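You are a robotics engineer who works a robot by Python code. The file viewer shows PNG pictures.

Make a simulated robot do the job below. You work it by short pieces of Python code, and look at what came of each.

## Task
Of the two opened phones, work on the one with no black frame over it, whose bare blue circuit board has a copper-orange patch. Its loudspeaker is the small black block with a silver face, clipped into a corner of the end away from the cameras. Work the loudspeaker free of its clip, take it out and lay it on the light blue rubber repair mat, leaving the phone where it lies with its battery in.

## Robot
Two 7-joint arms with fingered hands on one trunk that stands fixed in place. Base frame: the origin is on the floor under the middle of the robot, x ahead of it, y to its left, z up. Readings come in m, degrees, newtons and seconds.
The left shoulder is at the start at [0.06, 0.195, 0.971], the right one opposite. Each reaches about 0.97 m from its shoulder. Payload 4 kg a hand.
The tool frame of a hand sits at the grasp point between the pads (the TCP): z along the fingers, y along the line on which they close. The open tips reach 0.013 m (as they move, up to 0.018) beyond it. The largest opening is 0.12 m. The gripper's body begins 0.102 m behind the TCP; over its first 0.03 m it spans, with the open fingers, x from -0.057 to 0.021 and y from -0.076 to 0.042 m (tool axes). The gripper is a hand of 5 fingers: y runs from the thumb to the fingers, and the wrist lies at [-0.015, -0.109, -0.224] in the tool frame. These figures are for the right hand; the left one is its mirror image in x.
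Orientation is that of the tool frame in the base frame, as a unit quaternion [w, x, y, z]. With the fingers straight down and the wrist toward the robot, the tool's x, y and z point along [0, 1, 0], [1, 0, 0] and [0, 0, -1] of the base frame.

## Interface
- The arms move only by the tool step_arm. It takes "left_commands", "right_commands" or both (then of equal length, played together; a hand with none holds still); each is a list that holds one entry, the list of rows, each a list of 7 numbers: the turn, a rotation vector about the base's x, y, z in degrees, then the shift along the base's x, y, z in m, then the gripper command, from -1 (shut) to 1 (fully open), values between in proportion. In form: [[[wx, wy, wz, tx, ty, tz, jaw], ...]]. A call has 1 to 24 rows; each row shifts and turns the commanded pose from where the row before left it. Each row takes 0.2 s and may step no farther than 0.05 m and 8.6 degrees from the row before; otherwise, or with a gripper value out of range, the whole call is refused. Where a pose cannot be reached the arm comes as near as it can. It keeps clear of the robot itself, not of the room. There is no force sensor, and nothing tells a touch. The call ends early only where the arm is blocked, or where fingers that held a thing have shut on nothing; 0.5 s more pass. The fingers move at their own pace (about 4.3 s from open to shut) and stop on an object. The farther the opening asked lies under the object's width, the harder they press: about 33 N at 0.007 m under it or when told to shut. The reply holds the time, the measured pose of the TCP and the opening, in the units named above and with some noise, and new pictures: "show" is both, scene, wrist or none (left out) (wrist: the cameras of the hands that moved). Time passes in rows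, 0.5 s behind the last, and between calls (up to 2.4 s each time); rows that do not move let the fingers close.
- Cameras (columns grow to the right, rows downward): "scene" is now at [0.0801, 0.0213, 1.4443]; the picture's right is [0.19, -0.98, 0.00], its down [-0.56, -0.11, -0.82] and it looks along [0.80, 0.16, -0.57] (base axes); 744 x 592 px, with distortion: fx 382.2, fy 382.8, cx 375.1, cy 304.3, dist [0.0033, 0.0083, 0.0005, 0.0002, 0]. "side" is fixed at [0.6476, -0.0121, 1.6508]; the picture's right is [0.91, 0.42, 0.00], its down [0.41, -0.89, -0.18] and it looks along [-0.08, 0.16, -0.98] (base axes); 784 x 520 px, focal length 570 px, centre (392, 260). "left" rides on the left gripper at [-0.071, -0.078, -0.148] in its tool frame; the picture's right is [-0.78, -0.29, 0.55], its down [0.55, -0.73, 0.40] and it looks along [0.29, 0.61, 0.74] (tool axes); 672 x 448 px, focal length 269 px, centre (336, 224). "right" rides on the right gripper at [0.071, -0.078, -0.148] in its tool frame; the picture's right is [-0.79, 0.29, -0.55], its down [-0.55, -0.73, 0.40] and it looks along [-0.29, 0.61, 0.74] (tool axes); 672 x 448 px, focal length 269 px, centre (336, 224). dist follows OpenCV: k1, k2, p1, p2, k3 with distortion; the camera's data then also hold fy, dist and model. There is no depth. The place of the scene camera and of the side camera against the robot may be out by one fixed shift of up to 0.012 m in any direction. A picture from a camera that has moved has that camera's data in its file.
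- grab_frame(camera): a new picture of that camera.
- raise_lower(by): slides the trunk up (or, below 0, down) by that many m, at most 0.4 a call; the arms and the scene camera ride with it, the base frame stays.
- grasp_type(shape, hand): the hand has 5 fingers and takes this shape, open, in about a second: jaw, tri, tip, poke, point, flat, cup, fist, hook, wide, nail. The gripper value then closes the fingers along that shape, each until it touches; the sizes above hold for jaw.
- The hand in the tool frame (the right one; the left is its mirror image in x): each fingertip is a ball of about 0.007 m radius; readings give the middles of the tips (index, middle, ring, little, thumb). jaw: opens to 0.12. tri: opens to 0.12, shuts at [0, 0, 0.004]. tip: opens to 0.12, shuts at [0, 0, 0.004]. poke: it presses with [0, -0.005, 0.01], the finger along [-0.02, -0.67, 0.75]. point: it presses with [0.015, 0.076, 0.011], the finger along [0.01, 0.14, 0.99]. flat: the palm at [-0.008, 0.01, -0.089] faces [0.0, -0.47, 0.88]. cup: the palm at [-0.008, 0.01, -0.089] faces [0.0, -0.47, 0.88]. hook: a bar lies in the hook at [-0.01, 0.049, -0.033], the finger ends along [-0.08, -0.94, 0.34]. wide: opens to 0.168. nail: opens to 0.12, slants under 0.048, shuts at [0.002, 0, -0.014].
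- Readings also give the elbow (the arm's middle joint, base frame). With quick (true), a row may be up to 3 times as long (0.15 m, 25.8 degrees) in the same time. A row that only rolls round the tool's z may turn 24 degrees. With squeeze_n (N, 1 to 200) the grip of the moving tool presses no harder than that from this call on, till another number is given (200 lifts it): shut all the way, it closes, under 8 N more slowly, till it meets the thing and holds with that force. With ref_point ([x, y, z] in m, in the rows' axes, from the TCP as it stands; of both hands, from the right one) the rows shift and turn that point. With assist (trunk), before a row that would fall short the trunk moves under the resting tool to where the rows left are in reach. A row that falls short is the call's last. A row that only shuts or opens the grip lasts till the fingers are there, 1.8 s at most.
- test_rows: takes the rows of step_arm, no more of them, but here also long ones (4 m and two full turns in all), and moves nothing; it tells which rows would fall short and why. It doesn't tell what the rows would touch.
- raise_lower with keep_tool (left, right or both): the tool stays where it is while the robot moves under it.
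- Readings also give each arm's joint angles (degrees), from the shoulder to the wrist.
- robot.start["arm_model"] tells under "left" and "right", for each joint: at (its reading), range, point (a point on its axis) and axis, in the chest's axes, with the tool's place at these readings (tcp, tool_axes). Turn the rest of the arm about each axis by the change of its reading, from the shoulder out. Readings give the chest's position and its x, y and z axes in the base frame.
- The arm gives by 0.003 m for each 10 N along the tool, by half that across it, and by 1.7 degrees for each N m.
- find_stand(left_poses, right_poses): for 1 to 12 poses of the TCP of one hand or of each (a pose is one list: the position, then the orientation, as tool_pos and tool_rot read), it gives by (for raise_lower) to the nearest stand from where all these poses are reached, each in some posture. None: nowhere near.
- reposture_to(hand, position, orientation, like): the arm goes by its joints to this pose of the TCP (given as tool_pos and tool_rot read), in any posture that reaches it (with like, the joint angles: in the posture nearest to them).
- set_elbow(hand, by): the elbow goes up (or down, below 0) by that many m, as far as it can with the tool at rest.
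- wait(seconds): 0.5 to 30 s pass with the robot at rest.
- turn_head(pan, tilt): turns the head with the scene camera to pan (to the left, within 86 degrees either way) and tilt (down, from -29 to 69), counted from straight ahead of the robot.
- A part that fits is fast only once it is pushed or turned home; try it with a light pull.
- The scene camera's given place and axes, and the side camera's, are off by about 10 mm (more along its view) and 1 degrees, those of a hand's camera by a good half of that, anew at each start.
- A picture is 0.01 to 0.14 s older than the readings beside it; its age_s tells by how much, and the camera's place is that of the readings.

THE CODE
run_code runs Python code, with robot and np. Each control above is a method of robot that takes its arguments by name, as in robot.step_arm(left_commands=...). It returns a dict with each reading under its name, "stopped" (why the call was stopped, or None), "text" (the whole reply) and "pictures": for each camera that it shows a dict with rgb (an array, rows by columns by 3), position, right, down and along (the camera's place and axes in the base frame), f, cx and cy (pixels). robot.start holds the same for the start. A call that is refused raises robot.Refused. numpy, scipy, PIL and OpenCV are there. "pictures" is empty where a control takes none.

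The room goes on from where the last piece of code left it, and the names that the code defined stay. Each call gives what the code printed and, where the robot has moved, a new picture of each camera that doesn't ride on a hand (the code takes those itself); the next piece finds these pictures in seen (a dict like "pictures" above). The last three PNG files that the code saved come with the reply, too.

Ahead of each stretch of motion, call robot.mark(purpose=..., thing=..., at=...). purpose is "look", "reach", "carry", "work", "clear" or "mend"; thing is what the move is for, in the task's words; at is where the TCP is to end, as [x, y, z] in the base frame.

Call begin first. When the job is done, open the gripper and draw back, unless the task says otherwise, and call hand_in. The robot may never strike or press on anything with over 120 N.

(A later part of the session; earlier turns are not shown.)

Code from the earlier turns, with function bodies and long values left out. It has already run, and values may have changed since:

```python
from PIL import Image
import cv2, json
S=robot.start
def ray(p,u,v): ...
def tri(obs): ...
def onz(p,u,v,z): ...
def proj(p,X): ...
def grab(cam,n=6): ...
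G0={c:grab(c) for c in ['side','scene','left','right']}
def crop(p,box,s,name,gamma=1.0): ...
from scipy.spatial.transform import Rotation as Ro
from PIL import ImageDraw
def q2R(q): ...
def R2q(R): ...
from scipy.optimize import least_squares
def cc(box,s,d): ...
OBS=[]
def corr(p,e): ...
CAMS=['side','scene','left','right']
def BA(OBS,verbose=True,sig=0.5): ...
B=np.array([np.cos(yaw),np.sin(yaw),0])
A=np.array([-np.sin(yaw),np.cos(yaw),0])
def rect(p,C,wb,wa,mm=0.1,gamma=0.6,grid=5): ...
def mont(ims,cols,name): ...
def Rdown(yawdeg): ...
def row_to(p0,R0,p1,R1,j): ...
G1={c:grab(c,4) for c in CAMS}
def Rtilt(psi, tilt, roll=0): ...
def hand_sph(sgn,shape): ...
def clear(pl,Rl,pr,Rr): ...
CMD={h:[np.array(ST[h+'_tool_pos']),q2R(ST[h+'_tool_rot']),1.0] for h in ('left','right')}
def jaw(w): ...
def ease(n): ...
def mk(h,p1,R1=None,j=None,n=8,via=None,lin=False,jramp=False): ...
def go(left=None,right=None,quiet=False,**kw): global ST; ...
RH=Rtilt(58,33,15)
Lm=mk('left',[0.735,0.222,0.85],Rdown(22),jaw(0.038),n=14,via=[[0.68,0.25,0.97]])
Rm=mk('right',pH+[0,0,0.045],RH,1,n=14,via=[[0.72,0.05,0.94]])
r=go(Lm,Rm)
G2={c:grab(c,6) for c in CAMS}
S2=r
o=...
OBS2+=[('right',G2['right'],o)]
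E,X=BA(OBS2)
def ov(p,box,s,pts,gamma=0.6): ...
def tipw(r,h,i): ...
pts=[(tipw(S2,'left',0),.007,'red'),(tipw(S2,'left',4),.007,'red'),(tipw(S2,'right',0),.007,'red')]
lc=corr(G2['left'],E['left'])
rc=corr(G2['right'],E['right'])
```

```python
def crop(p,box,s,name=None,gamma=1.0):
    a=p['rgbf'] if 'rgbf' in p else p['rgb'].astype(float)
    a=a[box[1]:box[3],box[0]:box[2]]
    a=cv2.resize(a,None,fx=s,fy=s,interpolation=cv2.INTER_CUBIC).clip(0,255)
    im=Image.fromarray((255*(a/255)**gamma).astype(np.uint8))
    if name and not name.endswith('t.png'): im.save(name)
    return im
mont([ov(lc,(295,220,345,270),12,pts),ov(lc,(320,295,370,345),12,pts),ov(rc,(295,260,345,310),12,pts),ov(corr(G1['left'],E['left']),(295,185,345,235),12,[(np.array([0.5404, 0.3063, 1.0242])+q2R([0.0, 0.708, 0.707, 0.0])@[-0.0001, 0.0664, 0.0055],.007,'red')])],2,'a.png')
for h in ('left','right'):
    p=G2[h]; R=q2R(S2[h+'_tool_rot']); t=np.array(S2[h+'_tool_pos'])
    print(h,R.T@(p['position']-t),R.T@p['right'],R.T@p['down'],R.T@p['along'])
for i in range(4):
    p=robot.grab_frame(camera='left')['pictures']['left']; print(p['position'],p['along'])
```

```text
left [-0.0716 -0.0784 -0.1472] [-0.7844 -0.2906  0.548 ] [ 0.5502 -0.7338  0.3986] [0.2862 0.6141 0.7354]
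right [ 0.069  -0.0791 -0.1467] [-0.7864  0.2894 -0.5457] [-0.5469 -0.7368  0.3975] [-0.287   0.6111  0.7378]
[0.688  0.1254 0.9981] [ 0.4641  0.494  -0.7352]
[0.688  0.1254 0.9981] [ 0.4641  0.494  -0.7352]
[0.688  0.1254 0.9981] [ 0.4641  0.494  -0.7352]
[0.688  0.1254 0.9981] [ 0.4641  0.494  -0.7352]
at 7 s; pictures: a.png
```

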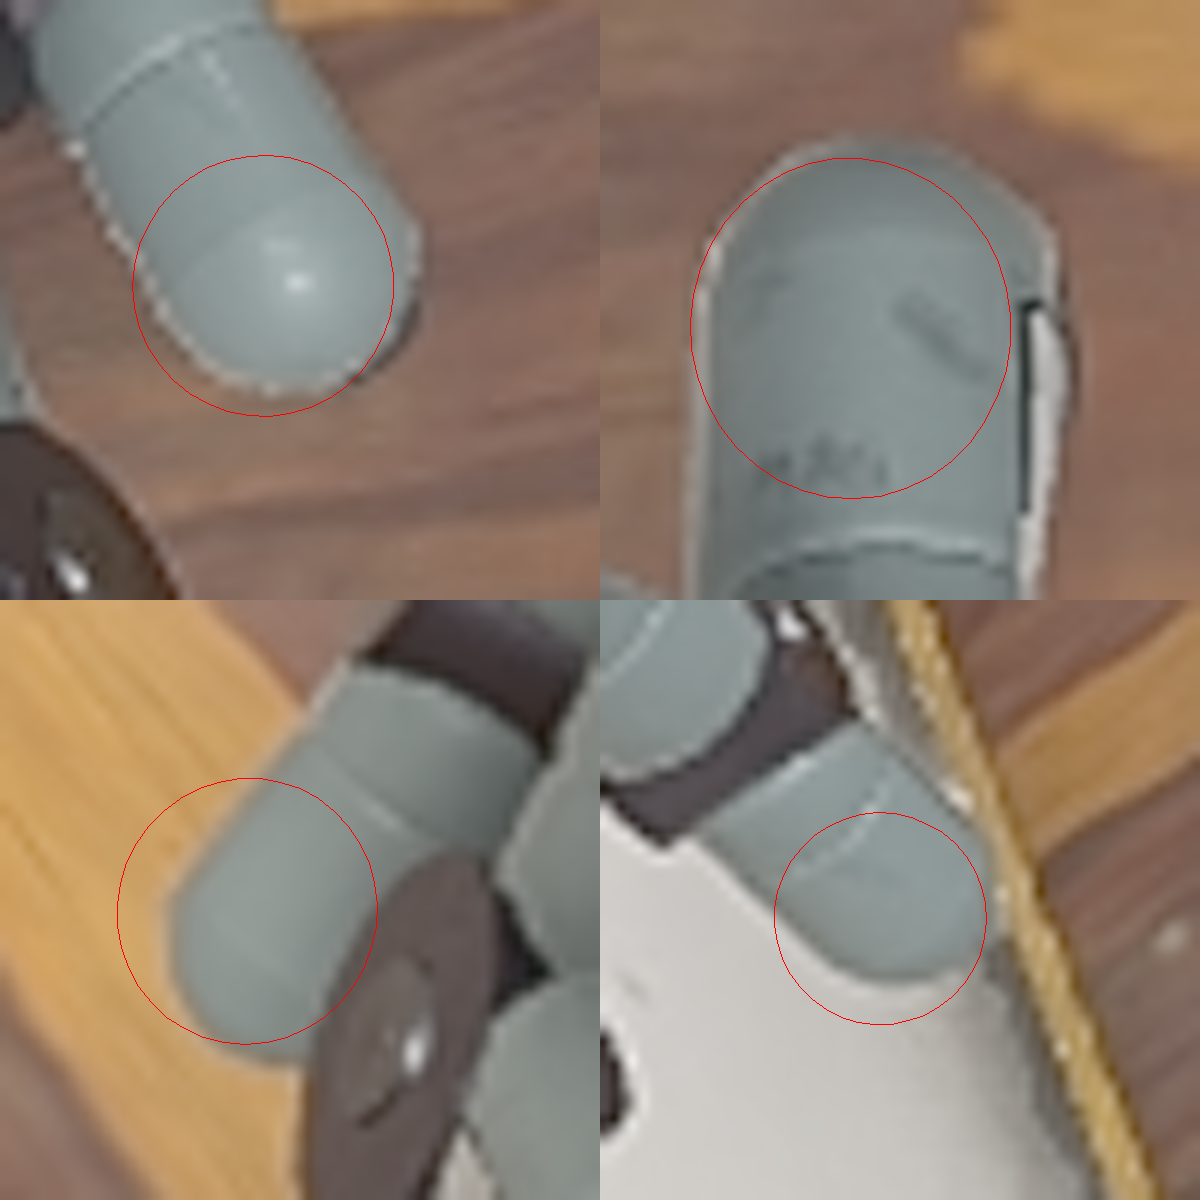

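```python
def orth(M):
    U,_,Vt=np.linalg.svd(M);return U@Vt
MOUNT={'left':(np.array([-0.071,-0.0785,-0.1475]),orth(np.array([[-0.785,-0.291,0.547],[0.549,-0.735,0.398],[0.2865,0.612,0.737]]).T)),
       'right':(np.array([0.071,-0.0785,-0.1475]),orth(np.array([[-0.785,0.291,-0.547],[-0.549,-0.735,0.398],[-0.2865,0.612,0.737]]).T))}
def toolpose(G,h):
    p=G[h];Rc=orth(np.array([p['right'],p['down'],p['along']]).T);R=Rc@MOUNT[h][1].T
    return p['position']-R@MOUNT[h][0],R
def tipc(G,h,f):
    t,R=toolpose(G,h);return t+R@np.array(f)
for G,St in ((G0,S),(G2,S2)):
    for h in ('left','right'): 
        t,R=toolpose(G,h); print(h,1000*(t-St[h+'_tool_pos']),np.degrees(Ro.from_matrix(R@q2R(St[h+'_tool_rot']).T).as_rotvec()))
# known points: (view index, X, uv)
KN=[(4,tipc(G2,'left',S2['left_fingertips'][0]),(319.3,241.9)),(4,tipc(G2,'left',S2['left_fingertips'][4]),(343.2,321.3)),(4,tipc(G2,'right',S2['right_fingertips'][0]),(484.3,192.5)),
    (5,tipc(G2,'right',S2['right_fingertips'][0]),(319.4,288.3)),(5,tipc(G2,'left',S2['left_fingertips'][0]),(249.3,173.8)),(5,tipc(G2,'left',S2['left_fingertips'][4]),(183.3,171.7)),
    (1,tipc(G0,'left',[-0.0001, 0.0664, 0.0055]),(319.8,208.5))]
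for i,uv in enumerate([(326,204.3),(308.8,216.8),(289.3,224.8)]): KN.append((1,tipc(G0,'left',S['left_fingertips'][i]),uv))
for i,uv in enumerate([(340.5,210.8),(357.5,222.5),(376.5,230.5)]): KN.append((2,tipc(G0,'right',S['right_fingertips'][i]),uv))
def patch(p,C,half,mm):
    g=np.arange(-half,half+1e-6,mm);bb,aa=np.meshgrid(g,g);Xw=C+bb[...,None]*B/1000+aa[...,None]*A/1000
    uv=proj(p,Xw.reshape(-1,3)).reshape(*bb.shape,2).astype(np.float32)-0.5
    H,W=p['rgb'].shape[:2]
    if uv.min()<1 or uv[...,0].max()>W-2 or uv[...,1].max()>H-2: return None
    return cv2.remap(p['rgbf'].mean(2).astype(np.float32),uv[...,0],uv[...,1],cv2.INTER_CUBIC)
def match(pa,pb,C,half,mm,blur,thr=0.93):
    a=patch(pa,C,half,mm);b=patch(pb,C,half+6*mm*2,mm)
    if a is None or b is None: return None
    a=patch(pa,C,half+12*mm,mm)
    if a is None: return None
    a=cv2.GaussianBlur(a,(0,0),blur/mm)[12:-12,12:-12].copy();b=cv2.GaussianBlur(b,(0,0),blur/mm)
    W=np.array([[1,0,12],[0,1,12]],np.float32)
    try: c,W=cv2.findTransformECC(a,b,W,cv2.MOTION_TRANSLATION,(3,100,1e-6),None,1)
    except cv2.error: return None
    d=(W[:,2]-12)*mm
    gy,gx=np.gradient(a);ev=np.linalg.eigvalsh(np.cov(gx.ravel(),gy.ravel()))
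    if c<thr or np.abs(d).max()>8*mm or ev[0]/ev[1]<0.12: return None
    return proj(pb,C+d[0]*B/1000+d[1]*A/1000),c,d
def BA2(OBS,KN,sig=0.35,show=None):
    names=sorted({k for _,_,o in OBS for k in o if sum(k in oo for _,_,oo in OBS)>1})
    X0=np.array([tri([(corr(p,E[c]),*o[k]) for c,p,o in OBS if k in o])[0] for k in names])
    nv=len(OBS); idx=[[names.index(k) for k in o if k in names] for _,_,o in OBS]; uvs=[np.array([o[k] for k in o if k in names]) for _,_,o in OBS]
    sg=[np.array([sig if k[:2] in('T_','B_') else 0.6 for k in o if k in names])[:,None] for _,_,o in OBS]
    iT=[i for i,k in enumerate(names) if k.startswith('T_')]; iB=[i for i,k in enumerate(names) if k.startswith('B_') or k in('bat1','bat2','bat3','bat4','U','bar')]
    n0=24+6*nv+2
    def res(x):
        Ee=x[:24].reshape(4,6);V=x[24:n0-2].reshape(nv,6);zT,zB=x[n0-2:n0];X=x[n0:].reshape(-1,3);r=[]
        for i,c in enumerate(CAMS):
            st,sr=(0.009,np.radians(.9)) if i<2 else (0.005,np.radians(.55))
            r+=[Ee[i,:3]/st/[1,1,1.5],Ee[i,3:]/sr]
        qs=[]
        for j,(c,p,o) in enumerate(OBS):
            r+=[V[j,:3]/0.0003,V[j,3:]/np.radians(.06)]
            q=corr(p,Ee[CAMS.index(c)]+V[j]);qs.append(q)
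            r.append(((proj(q,X[idx[j]])-uvs[j])/sg[j]).ravel())
        r+=[(X[iT,2]-zT)/0.0002,(X[iB,2]-zB)/0.0002]
        for j,Xk,uv in KN: r.append((proj(qs[j],Xk)-uv)/1.2)
        res.qs=qs
        return np.concatenate(r)
    x0=np.r_[np.concatenate([E[c] for c in CAMS]),np.zeros(6*nv),0.76,0.768,X0.ravel()]
    s=least_squares(res,x0,x_scale=0.001,loss='soft_l1',f_scale=1.5,max_nfev=60)
    res(s.x)
    En=dict(zip(CAMS,s.x[:24].reshape(4,6)));X=dict(zip(names,s.x[n0:].reshape(-1,3)))
    sd=np.sqrt(np.diag(np.linalg.inv(s.jac.T@s.jac)))
    print('cost',s.cost,len(s.fun),len(s.x),'zT,zB',s.x[n0-2:n0],sd[n0-2:n0],len(iT),len(iB))
    for i,c in enumerate(CAMS): print(c,En[c][:3],np.degrees(En[c][3:]),sd[6*i:6*i+3])
    for i,k in enumerate(names):
        if k[:2] not in('T_','B_'): print(k,X[k],sd[n0+3*i:n0+3+3*i])
    print('tip res px',(s.fun[-2*len(KN):]*1.2).reshape(-1,2).round(1).tolist())
    return En,X,res.qs,s.x[n0-2:n0]
E,X,Q,Z=BA2(OBS2,KN)
def densify(OBS,Q,zT,zB,ref):
    O=[(c,p,{k:v for k,v in o.items() if k[:2] not in('T_','B_')}) for c,p,o in OBS]; s0=X['spk']
    seeds=[]
    for x in np.arange(0.73,1.05,0.03):
        for y in np.arange(0.07,0.39,0.03):
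            C=np.array([x,y,zT]);b=(C-s0)@B;a=(C-s0)@A
            if -0.085<b<0.04 and -0.175<a<0.035: continue
            seeds.append(('T_%d'%len(seeds),C,16,0.5,1.2))
    for b,a in [(-40,-29),(-35,-57),(-8,-59),(-8,-70),(-38,-83),(-6,-85),(-8,-45)]:
        C=s0+b*B/1000+a*A/1000;C[2]=zB;seeds.append(('B_%d'%len(seeds),C,8,0.25,0.9))
    for k,C,half,mm,bl in seeds:
        for j in range(len(O)):
            if j==ref: continue
            m=match(Q[ref],Q[j],C,half,mm,bl)
            if m: O[j][2][k]=tuple(m[0]);O[ref][2][k]=tuple(proj(Q[ref],C))
    print([len(o[2]) for o in O]);return O
OB3=densify(OBS2,Q,Z[1]-0.008,Z[1],4)
E,X,Q,Z=BA2(OB3,KN)
```

```text
left [-0.5456 -1.4956  1.0247] [ 0.0587  0.108  -0.0261]
right [ 0.0852 -1.2115 -1.2073] [ 0.0448 -0.0428 -0.0132]
left [ 0.5925 -0.3295 -0.12  ] [ 0.0823 -0.0893 -0.0603]
right [ 1.2805 -1.0789 -1.7348] [ 0.0117  0.1465 -0.0633]
Traceback (most recent call last):
  File "code14", line 71, in <module>
    E,X,Q,Z=BA2(OBS2,KN)
            ~~~^^^^^^^^^
  File "code14", line 64, in BA2
    sd=np.sqrt(np.diag(np.linalg.inv(s.jac.T@s.jac)))
                       ~~~~~~~~~~~~~^^^^^^^^^^^^^^^
numpy.linalg.LinAlgError: Singular matrix
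at 7 s; pictures: none, as the robot has not moved
```

```python
def densify(OBS,Q,zT,zB,ref):
    O=[(c,p,{k:v for k,v in o.items() if k[:2] not in('T_','B_')}) for c,p,o in OBS]; s0=X['spk']
    seeds=[]
    for x in np.arange(0.73,1.05,0.03):
        for y in np.arange(0.07,0.39,0.03):
            C=np.array([x,y,zT]);b=(C-s0)@B;a=(C-s0)@A
            if -0.085<b<0.04 and -0.175<a<0.035: continue
            seeds.append(('T_%d'%len(seeds),C,16,0.5,1.2))
    for b,a in [(-40,-29),(-35,-57),(-8,-59),(-8,-70),(-38,-83),(-6,-85),(-8,-45)]:
        C=s0+b*B/1000+a*A/1000;C[2]=zB;seeds.append(('B_%d'%len(seeds),C,8,0.25,0.9))
    for k,C,half,mm,bl in seeds:
        for j in range(len(O)):
            if j==ref: continue
            m=match(Q[ref],Q[j],C,half,mm,bl)
            if m: O[j][2][k]=tuple(m[0]);O[ref][2][k]=tuple(proj(Q[ref],C))
    print([len(o[2]) for o in O]);return O
Q=[corr(p,E[c]) for c,p,o in OBS2]
OB3=densify(OBS2,Q,0.761,0.7682,4)
E,X,Q,Z=BA2(OB3,KN)
OB3=densify(OBS2,Q,Z[0],Z[1],4)
E,X,Q,Z=BA2(OB3,KN)
```

```text
[22, 25, 18, 18, 30, 23]
cost 26.241559487134147 381 170 zT,zB [0.7594 0.767 ] [0.0007 0.0007] 12 11
side [-0.0008  0.008   0.0008] [-0.5471 -0.1345  0.4421] [0.0054 0.0063 0.0032]
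scene [ 0.01   -0.0125  0.008 ] [ 0.3264 -0.2345 -1.7154] [0.0052 0.0049 0.0033]
left [-0.0016  0.0029  0.012 ] [-0.5216 -0.0952 -0.1987] [0.0006 0.0005 0.0008]
right [ 0.0032 -0.0017  0.0061] [-0.2881  0.8336  0.1872] [0.0006 0.0006 0.0007]
U [0.7897 0.1582 0.767 ] [0.0006 0.0006 0.0007]
bar [0.7492 0.1689 0.767 ] [0.0005 0.0006 0.0007]
bat1 [0.7306 0.1775 0.767 ] [0.0005 0.0006 0.0007]
bat2 [0.7837 0.2086 0.767 ] [0.0006 0.0007 0.0007]
bat3 [0.8257 0.135  0.767 ] [0.0008 0.0007 0.0007]
bat4 [0.7724 0.1045 0.767 ] [0.0006 0.0005 0.0007]
cam1 [0.8383 0.097  0.7681] [0.0011 0.0007 0.0014]
cam2 [0.8281 0.1155 0.767 ] [0.0009 0.0006 0.0013]
cam3 [0.8229 0.0854 0.7669] [0.0011 0.0006 0.0012]
con [0.7523 0.1977 0.7646] [0.0007 0.0009 0.0014]
gold [0.761  0.2047 0.7658] [0.0006 0.0007 0.0011]
mat1 [0.7537 0.0465 0.7616] [0.0011 0.0007 0.0015]
mat2 [0.9994 0.0445 0.7628] [0.0018 0.0009 0.0014]
sc1 [0.7534 0.2149 0.7639] [0.0007 0.001  0.0014]
sc2 [0.7612 0.2006 0.7648] [0.0007 0.0009 0.0014]
spk [0.7689 0.214  0.7659] [0.0006 0.0007 0.001 ]
tc [0.7003 0.4004 0.7601] [0.0013 0.0014 0.0025]
usb [0.7474 0.2098 0.7649] [0.0007 0.001  0.0014]
vib [0.7409 0.1948 0.7651] [0.0005 0.0007 0.001 ]
tip res px [[-0.7, -0.4], [0.2, -0.4], [1.0, 0.6], [-0.2, 0.8], [0.1, -0.1], [-0.2, -1.1], [0.7, 0.7], [-0.7, -0.2], [-0.1, 0.1], [-0.9, -0.7], [0.2, 0.2], [-0.2, -0.0], [-0.1, 0.3]]
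[21, 25, 18, 22, 30, 24]
cost 28.534984142442383 389 170 zT,zB [0.7595 0.7669] [0.0007 0.0007] 12 11
side [0.0005 0.0094 0.0009] [-0.4708 -0.2108  0.397 ] [0.0055 0.0066 0.0032]
scene [ 0.0112 -0.0102  0.0079] [ 0.4571 -0.2922 -1.6374] [0.0043 0.004  0.0032]
left [-0.0015  0.003   0.0122] [-0.5063 -0.1101 -0.2165] [0.0006 0.0005 0.0008]
right [ 0.0033 -0.0017  0.0061] [-0.2888  0.8283  0.1957] [0.0006 0.0006 0.0007]
U [0.7898 0.1584 0.7669] [0.0006 0.0006 0.0008]
bar [0.7493 0.169  0.7669] [0.0005 0.0006 0.0008]
bat1 [0.7306 0.1775 0.7669] [0.0005 0.0006 0.0007]
bat2 [0.7838 0.2087 0.7669] [0.0006 0.0007 0.0007]
bat3 [0.8258 0.135  0.7669] [0.0008 0.0007 0.0008]
bat4 [0.7725 0.1046 0.767 ] [0.0006 0.0005 0.0008]
cam1 [0.8384 0.0971 0.7681] [0.0011 0.0007 0.0014]
cam2 [0.8282 0.1156 0.7669] [0.0009 0.0006 0.0013]
cam3 [0.823  0.0854 0.7668] [0.0011 0.0007 0.0013]
con [0.7524 0.1978 0.7646] [0.0007 0.0009 0.0014]
gold [0.761  0.2047 0.7658] [0.0006 0.0007 0.0011]
mat1 [0.7538 0.0465 0.7615] [0.0011 0.0007 0.0015]
mat2 [0.9993 0.0445 0.7629] [0.0019 0.0009 0.0014]
sc1 [0.7534 0.215  0.7639] [0.0007 0.001  0.0014]
sc2 [0.7613 0.2007 0.7647] [0.0007 0.0009 0.0014]
spk [0.7689 0.214  0.766 ] [0.0006 0.0008 0.0011]
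tc [0.7001 0.4001 0.7606] [0.0013 0.0014 0.0025]
usb [0.7475 0.2098 0.7649] [0.0007 0.001  0.0014]
vib [0.7409 0.1948 0.7651] [0.0005 0.0007 0.001 ]
tip res px [[-0.7, -0.4], [0.2, -0.4], [1.3, 0.6], [-0.3, 0.8], [0.0, -0.1], [-0.2, -1.1], [0.6, 0.6], [-0.8, -0.2], [-0.2, 0.1], [-1.0, -0.7], [0.1, 0.1], [-0.3, -0.1], [-0.2, 0.2]]
at 7 s; pictures: none, as the robot has not moved
```

```python
d=(X['bat2']-X['bat1'])+(X['bat3']-X['bat4']); d2=(X['bat2']-X['bat3'])+(X['bat1']-X['bat4'])
print(np.degrees(np.arctan2(d[1],d[0])),np.degrees(np.arctan2(d2[1],d2[0]))-90)
yaw=np.radians(29.9); B=np.array([np.cos(yaw),np.sin(yaw),0]); A=np.array([-np.sin(yaw),np.cos(yaw),0])
spk=X['spk'].copy()
mont([rect(Q[j],spk,(-65,20),(-18,15),mm=0.06,gamma=0.5) for j in (4,5)],1,'a.png')
mont([rect(Q[j],spk,(-65,20),(-18,15),mm=0.06,gamma=0.5) for j in (0,1)],1,'b.png')
for j in range(6):
    v=Q[j]['position']-spk; print(j,'shift per mm lower (b,a):',v@B/v[2],v@A/v[2])
```

```text
30.055764901358273 29.77366694275821
0 shift per mm lower (b,a): -0.2473305344460338 -0.16391954341697657
1 shift per mm lower (b,a): -0.6254953670797252 0.43530187441324225
2 shift per mm lower (b,a): -1.1102685739346467 -0.4039265464524664
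3 shift per mm lower (b,a): -1.0044270831018736 0.23700628941623786
4 shift per mm lower (b,a): -0.4841029471484277 -0.1392619862681008
5 shift per mm lower (b,a): -1.0529549392566806 -0.6421543768738464
at 7 s; pictures: a.png, b.png
```

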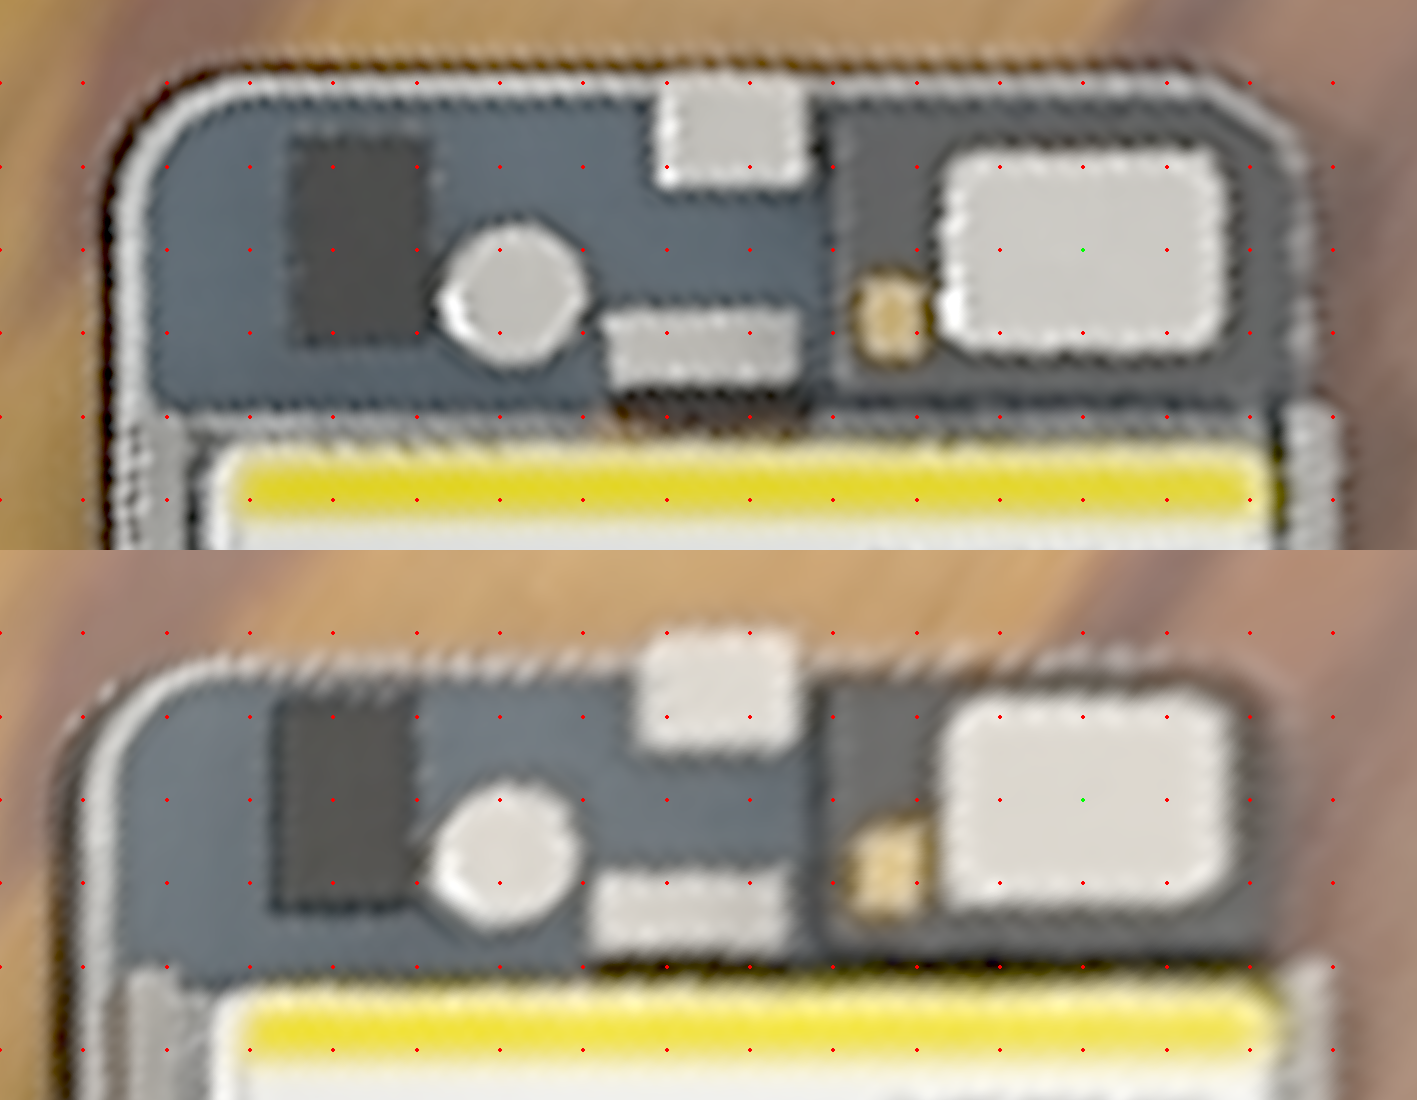

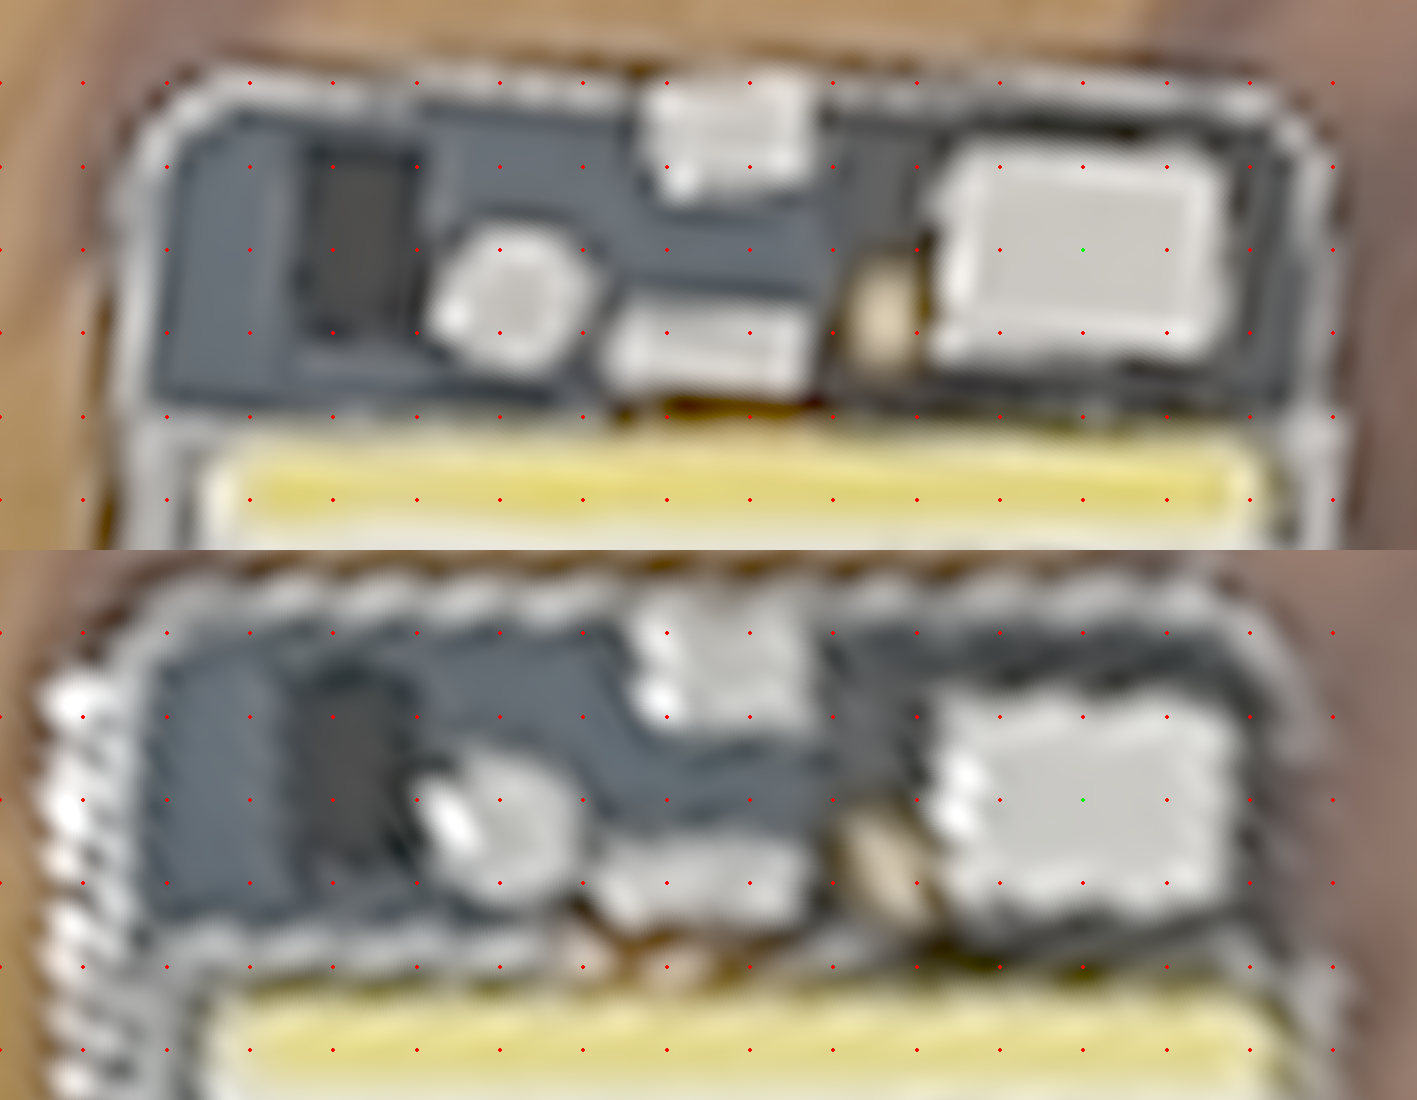

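```python
mont([crop(G2['right'],(160,150,205,195),14,None,0.6),crop(G2['right'],(232,150,277,195),14,None,0.6),crop(G2['right'],(195,85,240,130),14,None,0.5),crop(G2['left'],(590,90,635,135),14,None,0.45)],2,'a.png')
mont([crop(G1['left'],(368,392,413,437),14,None,0.6),crop(G0['right'],(256,392,301,437),14,None,0.6),crop(G2['left'],(505,115,550,160),14,None,0.45),crop(G2['left'],(460,165,505,210),14,None,0.45)],2,'b.png')
t,R=toolpose(G2,'left'); print(R.T@(Q[5]['position']-t), R.T@(Q[4]['position']-t)); print(S2['left_fingertips'],S2['right_fingertips'])
```

```text
[-0.1474 -0.127  -0.0796] [-0.0647 -0.0729 -0.1381]
[[0.0002, 0.0259, -0.0132], [0.009, -0.0068, -0.0559], [0.0239, -0.0108, -0.0654], [0.0371, -0.0112, -0.0725], [0.0002, -0.0268, -0.0136]] [[0.0012, -0.0001, 0.0039], [-0.0075, -0.0071, -0.0548], [-0.023, -0.0106, -0.0659], [-0.037, -0.0112, -0.0728], [0.0071, 0.0031, -0.0469]]
at 7 s; pictures: a.png, b.png
```

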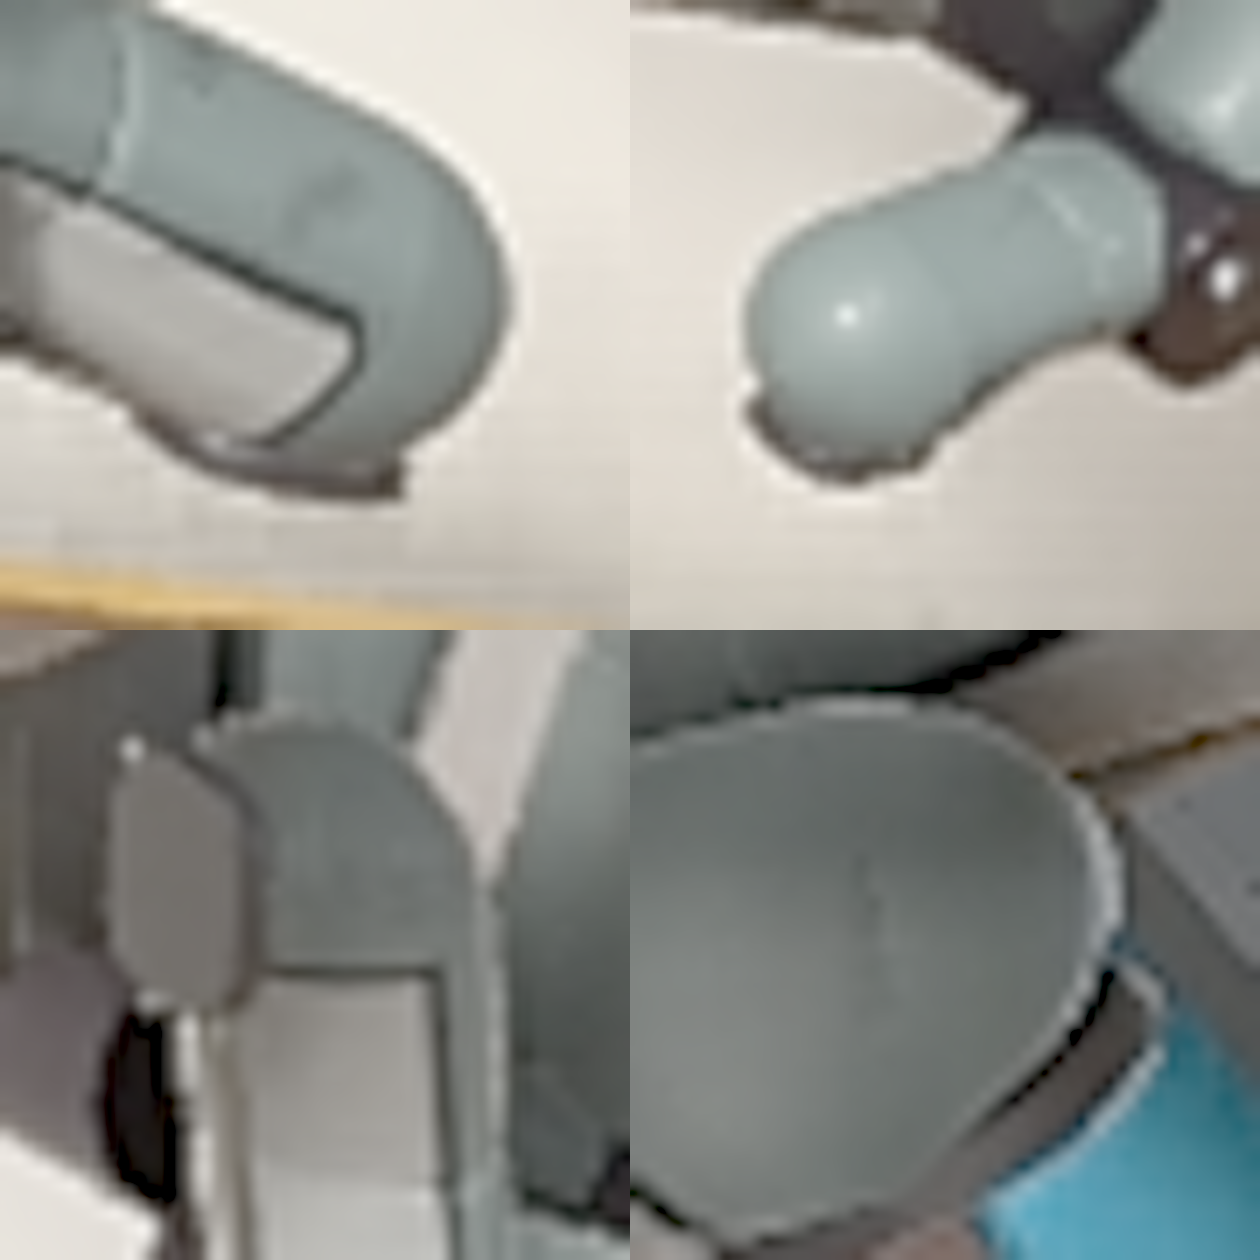

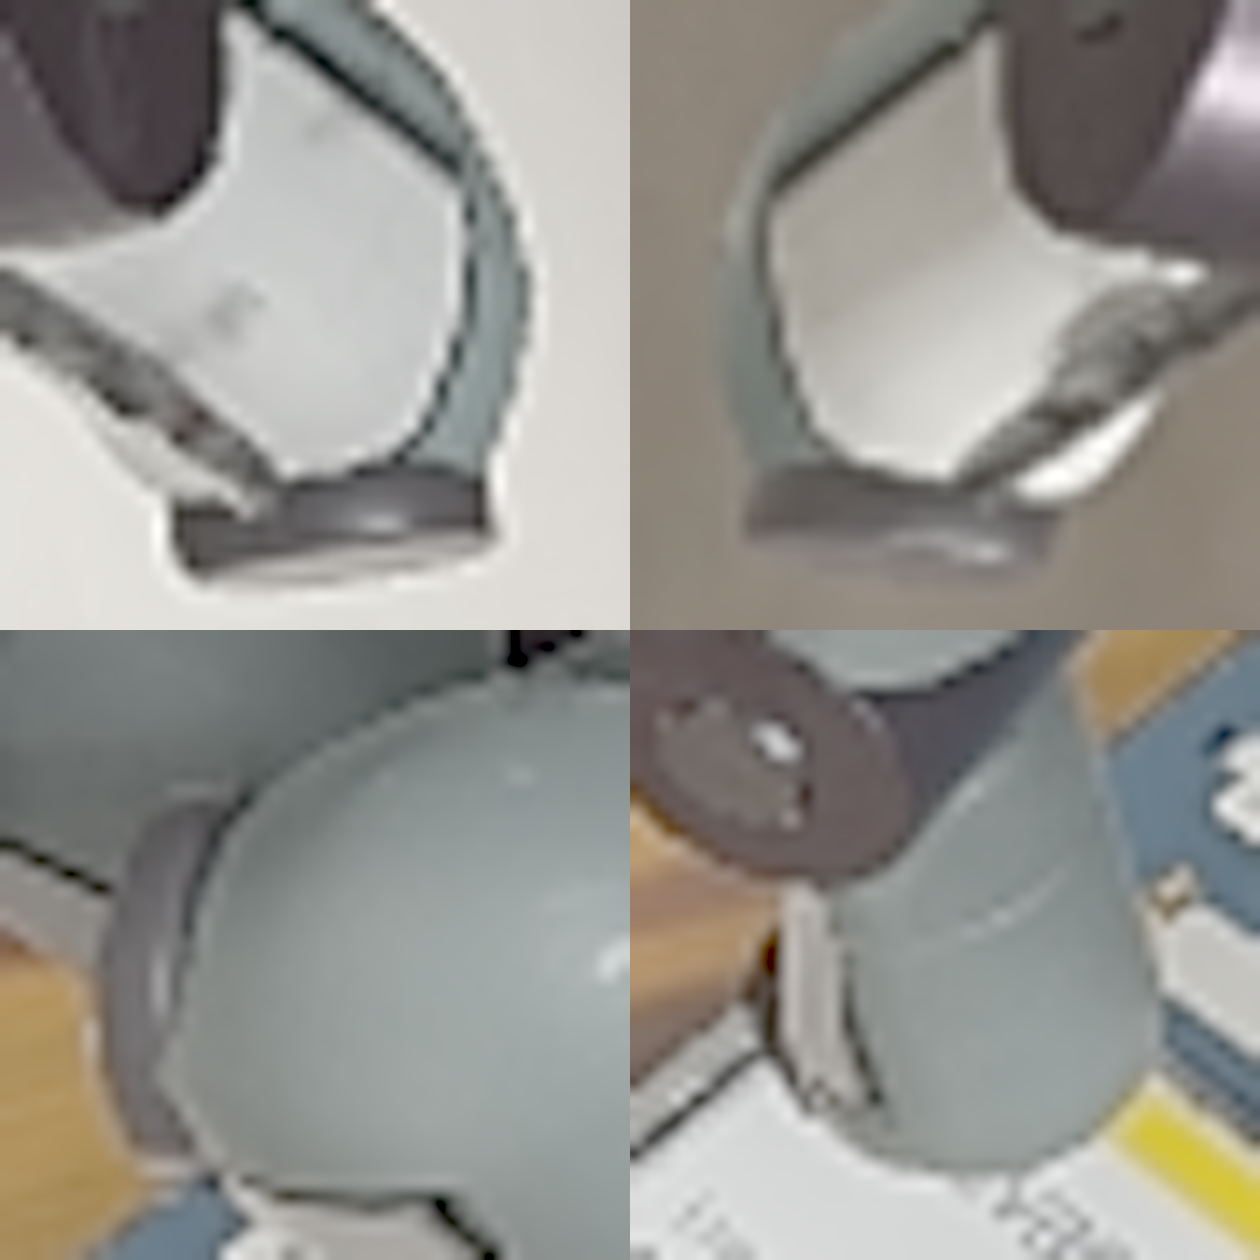

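```python
def ontool(p,uv,t,R,x):
    o,d=ray(p,*uv);o=R.T@(o-t);d=R.T@d;return 1000*(o+d*(x-o[0])/d[0])
for n,uv in dict(thumbnail=(188.9,185.5),thumbnail_top=(188.9,182.5),thumbback=(169.5,180),thumbc=(183.3,171.7),thumbIP=(141.2,155.2),idxlow=(248.4,184.6),idxleft=(240.2,179.3),idxmid=(243,182.7),idxc=(249.3,173.8),idxDIP=(274.5,170.3)).items():
    print(n,[ontool(Q[5],uv,t,R,x).round(1).tolist() for x in ((-0.004,-0.002,0,0.003) if 'IP' not in n else (-0.009,))])
print('thumb IP',1000*R.T@(tri([(Q[5],141.2,155.2),(Q[4],719/2,746/2)])[0]-t))
print('idx DIP',1000*R.T@(tri([(Q[5],274.5,170.3),(Q[4],622/2,420/2)])[0]-t))
```

```text
thumbnail [[-4.0, -24.0, -5.7], [-2.0, -22.6, -4.7], [0.0, -21.1, -3.7], [3.0, -19.0, -2.1]]
thumbnail_top [[-4.0, -24.5, -7.8], [-2.0, -23.0, -6.8], [0.0, -21.6, -5.8], [3.0, -19.4, -4.3]]
thumbback [[-4.0, -36.4, -9.4], [-2.0, -35.2, -8.4], [0.0, -33.9, -7.4], [3.0, -32.0, -5.9]]
thumbc [[-4.0, -29.4, -14.8], [-2.0, -28.0, -13.9], [0.0, -26.7, -13.0], [3.0, -24.6, -11.7]]
thumbIP [[-9.0, -55.3, -25.0]]
idxlow [[-4.0, 23.9, -6.0], [-2.0, 26.0, -5.0], [0.0, 28.1, -3.9], [3.0, 31.3, -2.4]]
idxleft [[-4.0, 14.5, -10.4], [-2.0, 16.4, -9.4], [0.0, 18.4, -8.5], [3.0, 21.4, -7.0]]
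idxmid [[-4.0, 18.0, -7.6], [-2.0, 20.1, -6.6], [0.0, 22.1, -5.6], [3.0, 25.1, -4.1]]
idxc [[-4.0, 21.5, -15.0], [-2.0, 23.6, -14.1], [0.0, 25.7, -13.2], [3.0, 28.8, -11.9]]
idxDIP [[-9.0, 41.4, -21.1]]
thumb IP [ -4.7565 -53.2637 -23.3156]
idx DIP [ -4.6899  46.6012 -19.3013]
at 7 s; pictures: none, as the robot has not moved
```

```python
cH=spk-0.018*B-0.075*A; cH[2]=0.7669+0.0065-0.001
dR=cH-tipc(G2,'right',S2['right_fingertips'][0]); print(dR)
RL=Rtilt(29.9,1.5)
gp=spk-0.001*B-0.0007*A; gp[2]=0.7642   # where the nail edges' midpoint is to be
NAIL=np.array([0.0002,-0.0004,-0.0053])
tl,_=toolpose(G2,'left'); offL=CMD['left'][0]-tl; print(offL)
pL=gp-RL@NAIL+offL
print('clear',clear(pL,RL,CMD['right'][0]+dR,RH))
robot.mark(purpose="reach",thing="loudspeaker (left hand); phone, to hold it down (right hand)",at=[float(v) for v in pL])
Lm=mk('left',pL+[0,0,0.012],RL,jaw(0.029),n=9,via=[pL+[0,0,0.04]])
Rm=mk('right',CMD['right'][0]+dR,RH,1,n=9,via=[CMD['right'][0]+dR+[0,0,0.012]])
r=go(Lm,Rm); S3=r
G3={c:grab(c,6) for c in CAMS}
crop(G3['left'],(0,0,672,448),2,'a.png',0.8);crop(G3['right'],(0,0,672,448),2,'b.png',0.8)
```

```text
[ 0.0082  0.0056 -0.0573]
[ 0.0001  0.0014 -0.0008]
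clear 0.030142187547788173
t 9.2 stopped None
left pos [0.7665, 0.2124, 0.7715] err mm [-2.5984 -2.0147  1.3677] rot [-0.15  0.29  0.26] open 0.0281 tips [0.0004, 0.0213, -0.0134] [-0.0008, -0.0221, -0.0155]
   elbow [0.3456, 0.2266, 1.1772] q [-9.9, 48.5, -8.8, 90.0, -79.7, 31.9, 97.5]
right pos [0.79, 0.1394, 0.7787] err mm [-1.413   0.7849  1.9733] rot [ 0.01  0.09 -0.15] open 0.0001 tips [0.0009, -0.0007, 0.0051] [0.0071, 0.0031, -0.0469]
   elbow [0.4038, -0.2623, 0.9321] q [18.3, 90.3, 76.0, 63.7, -59.9, 26.7, -24.9]
chest [0.0035, -0.0006, 0.9704]
at 9 s; pictures: scene, side, a.png, b.png
```

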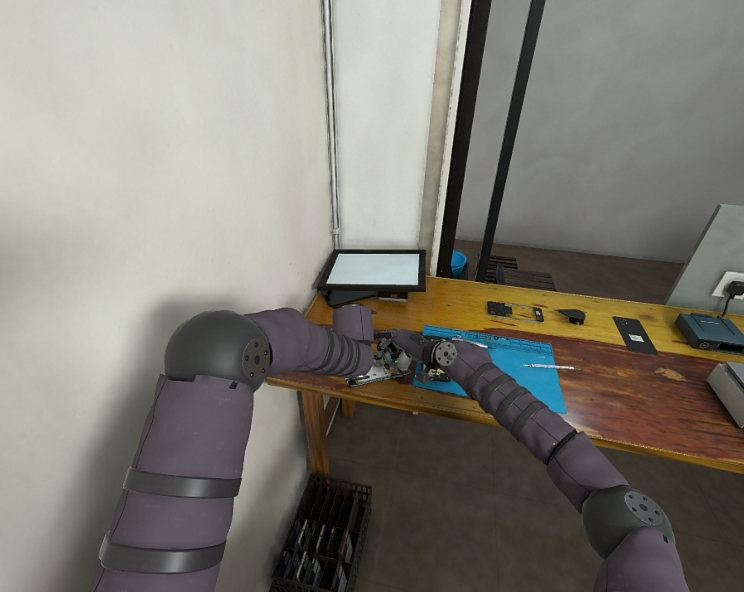

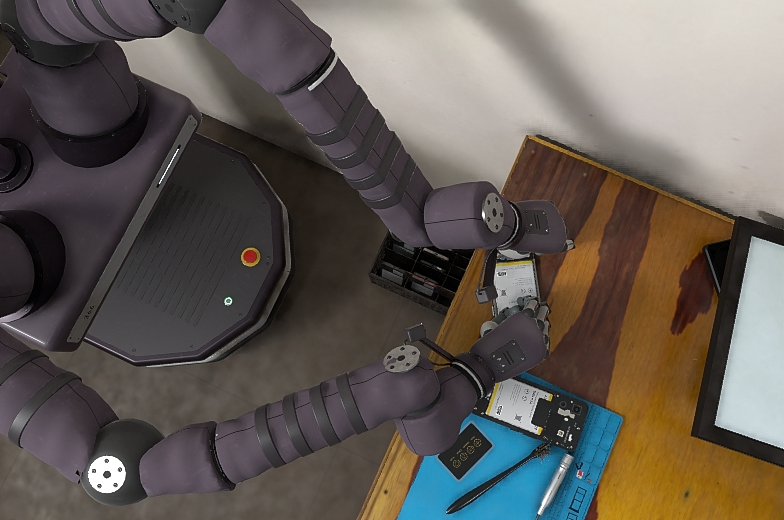

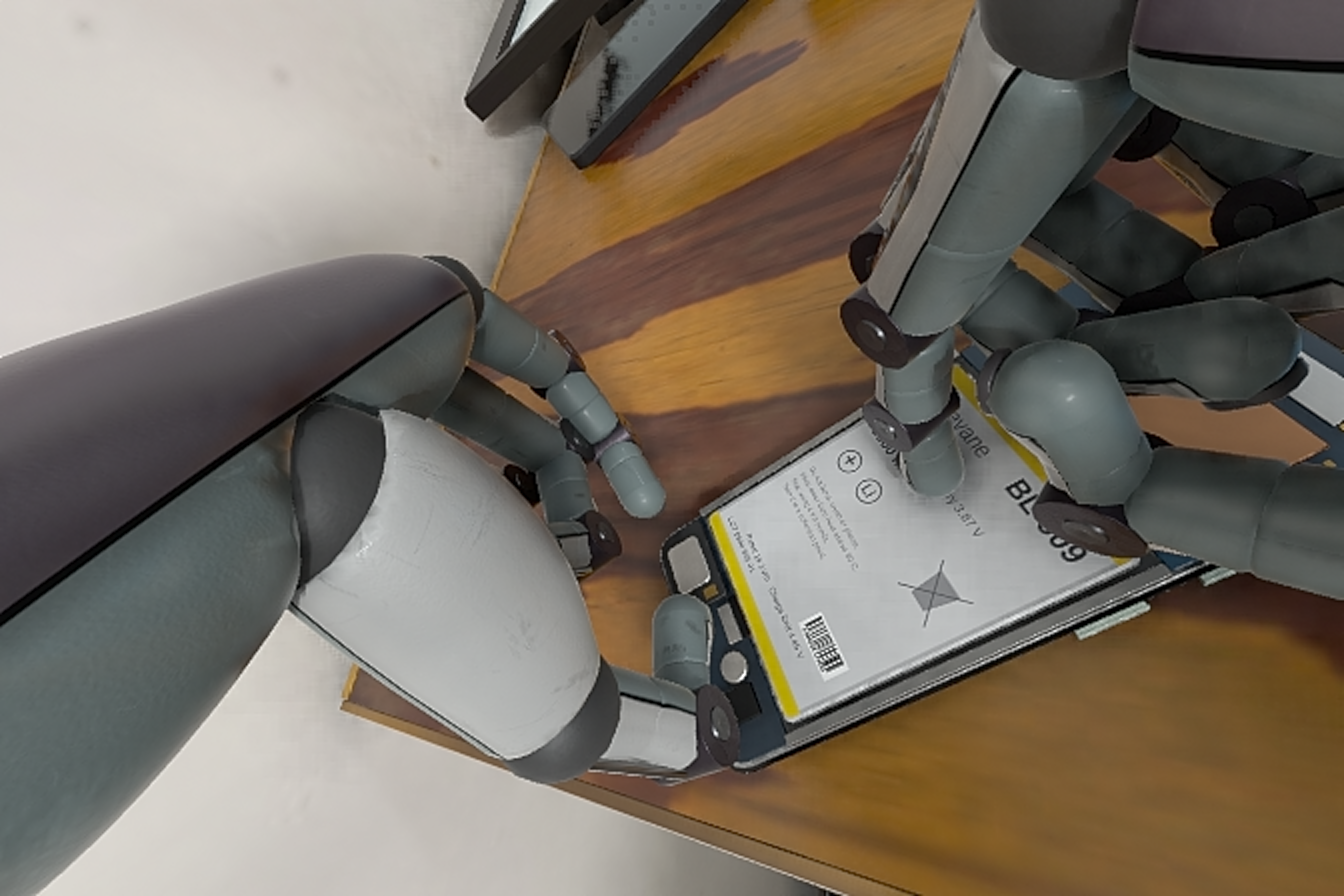

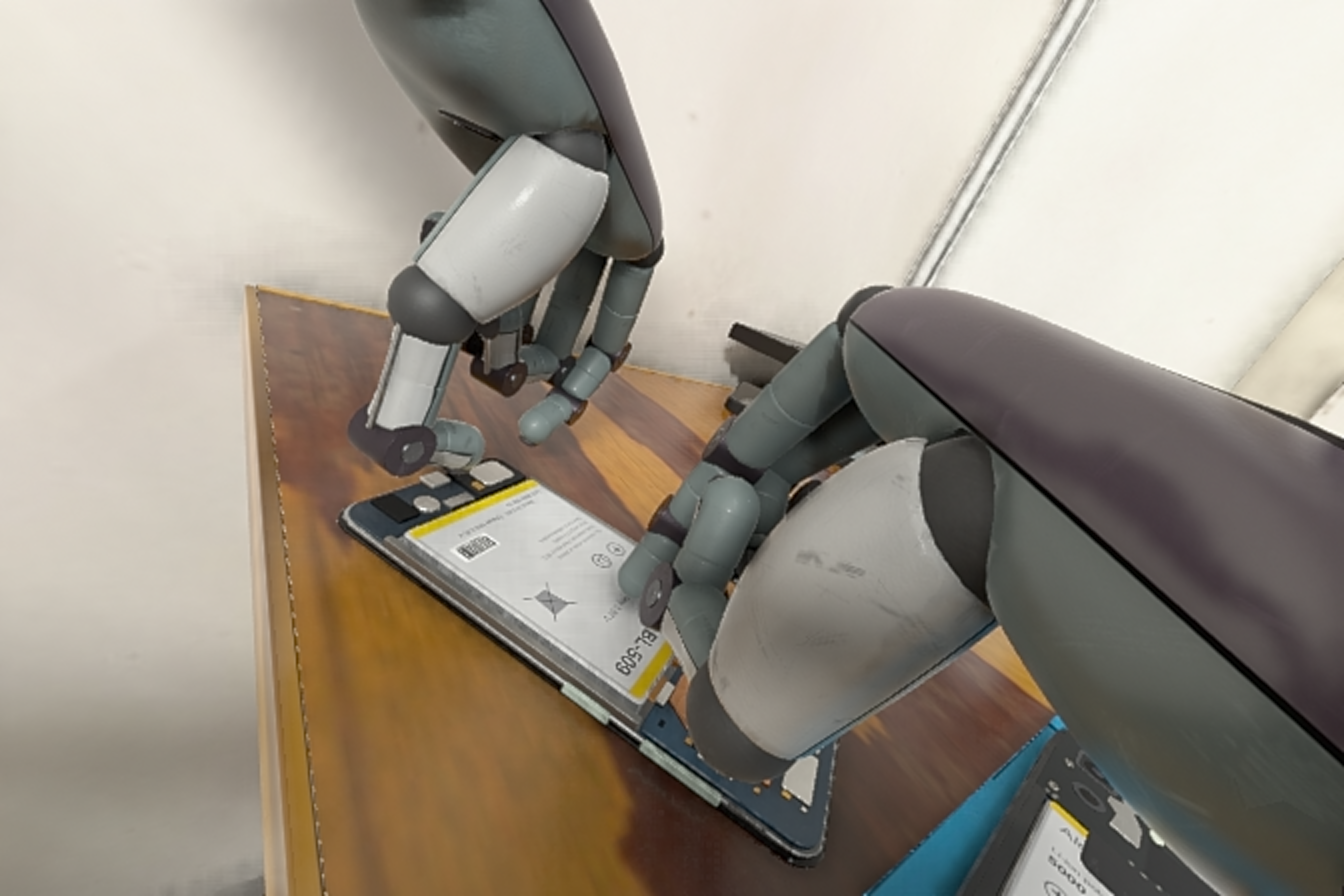

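```python
lc=corr(G3['left'],E['left']);rc=corr(G3['right'],E['right'])
def ph(Xw): d=1000*(np.array(Xw)-spk); return np.array([d@B,d@A,d[2]]).round(2)
def wp(b,a,z): return spk+(b*B+a*A+np.array([0,0,z]))/1000
pts=[(tipc(G3,'left',S3['left_fingertips'][0]),.0066,'red'),(tipc(G3,'left',S3['left_fingertips'][4]),.0074,'red'),(tipc(G3,'right',S3['right_fingertips'][0]),.0066,'red')]
for p_ in pts: print(ph(p_[0]))
for h in ('left','right'): print(h,1000*(toolpose(G3,h)[0]-CMD[h][0]))
pts+=[(X[k],.0004,'lime') for k in ('spk','gold','vib','bat1','bat2','U','bar','con','usb')]
ov(lc,(295,215,445,375),8,pts).save('a.png');ov(rc,(175,185,345,315),8,pts).save('b.png');ov(lc,(420,180,510,270),10,pts).save('c.png')
```

```text
[18.11  1.01 19.68]
[-25.32  -0.3   20.92]
[-16.05 -73.67   7.17]
left [-2.9715 -1.3781  1.7122]
right [0.9324 0.5424 0.6835]
at 9 s; pictures: a.png, b.png, c.png
```

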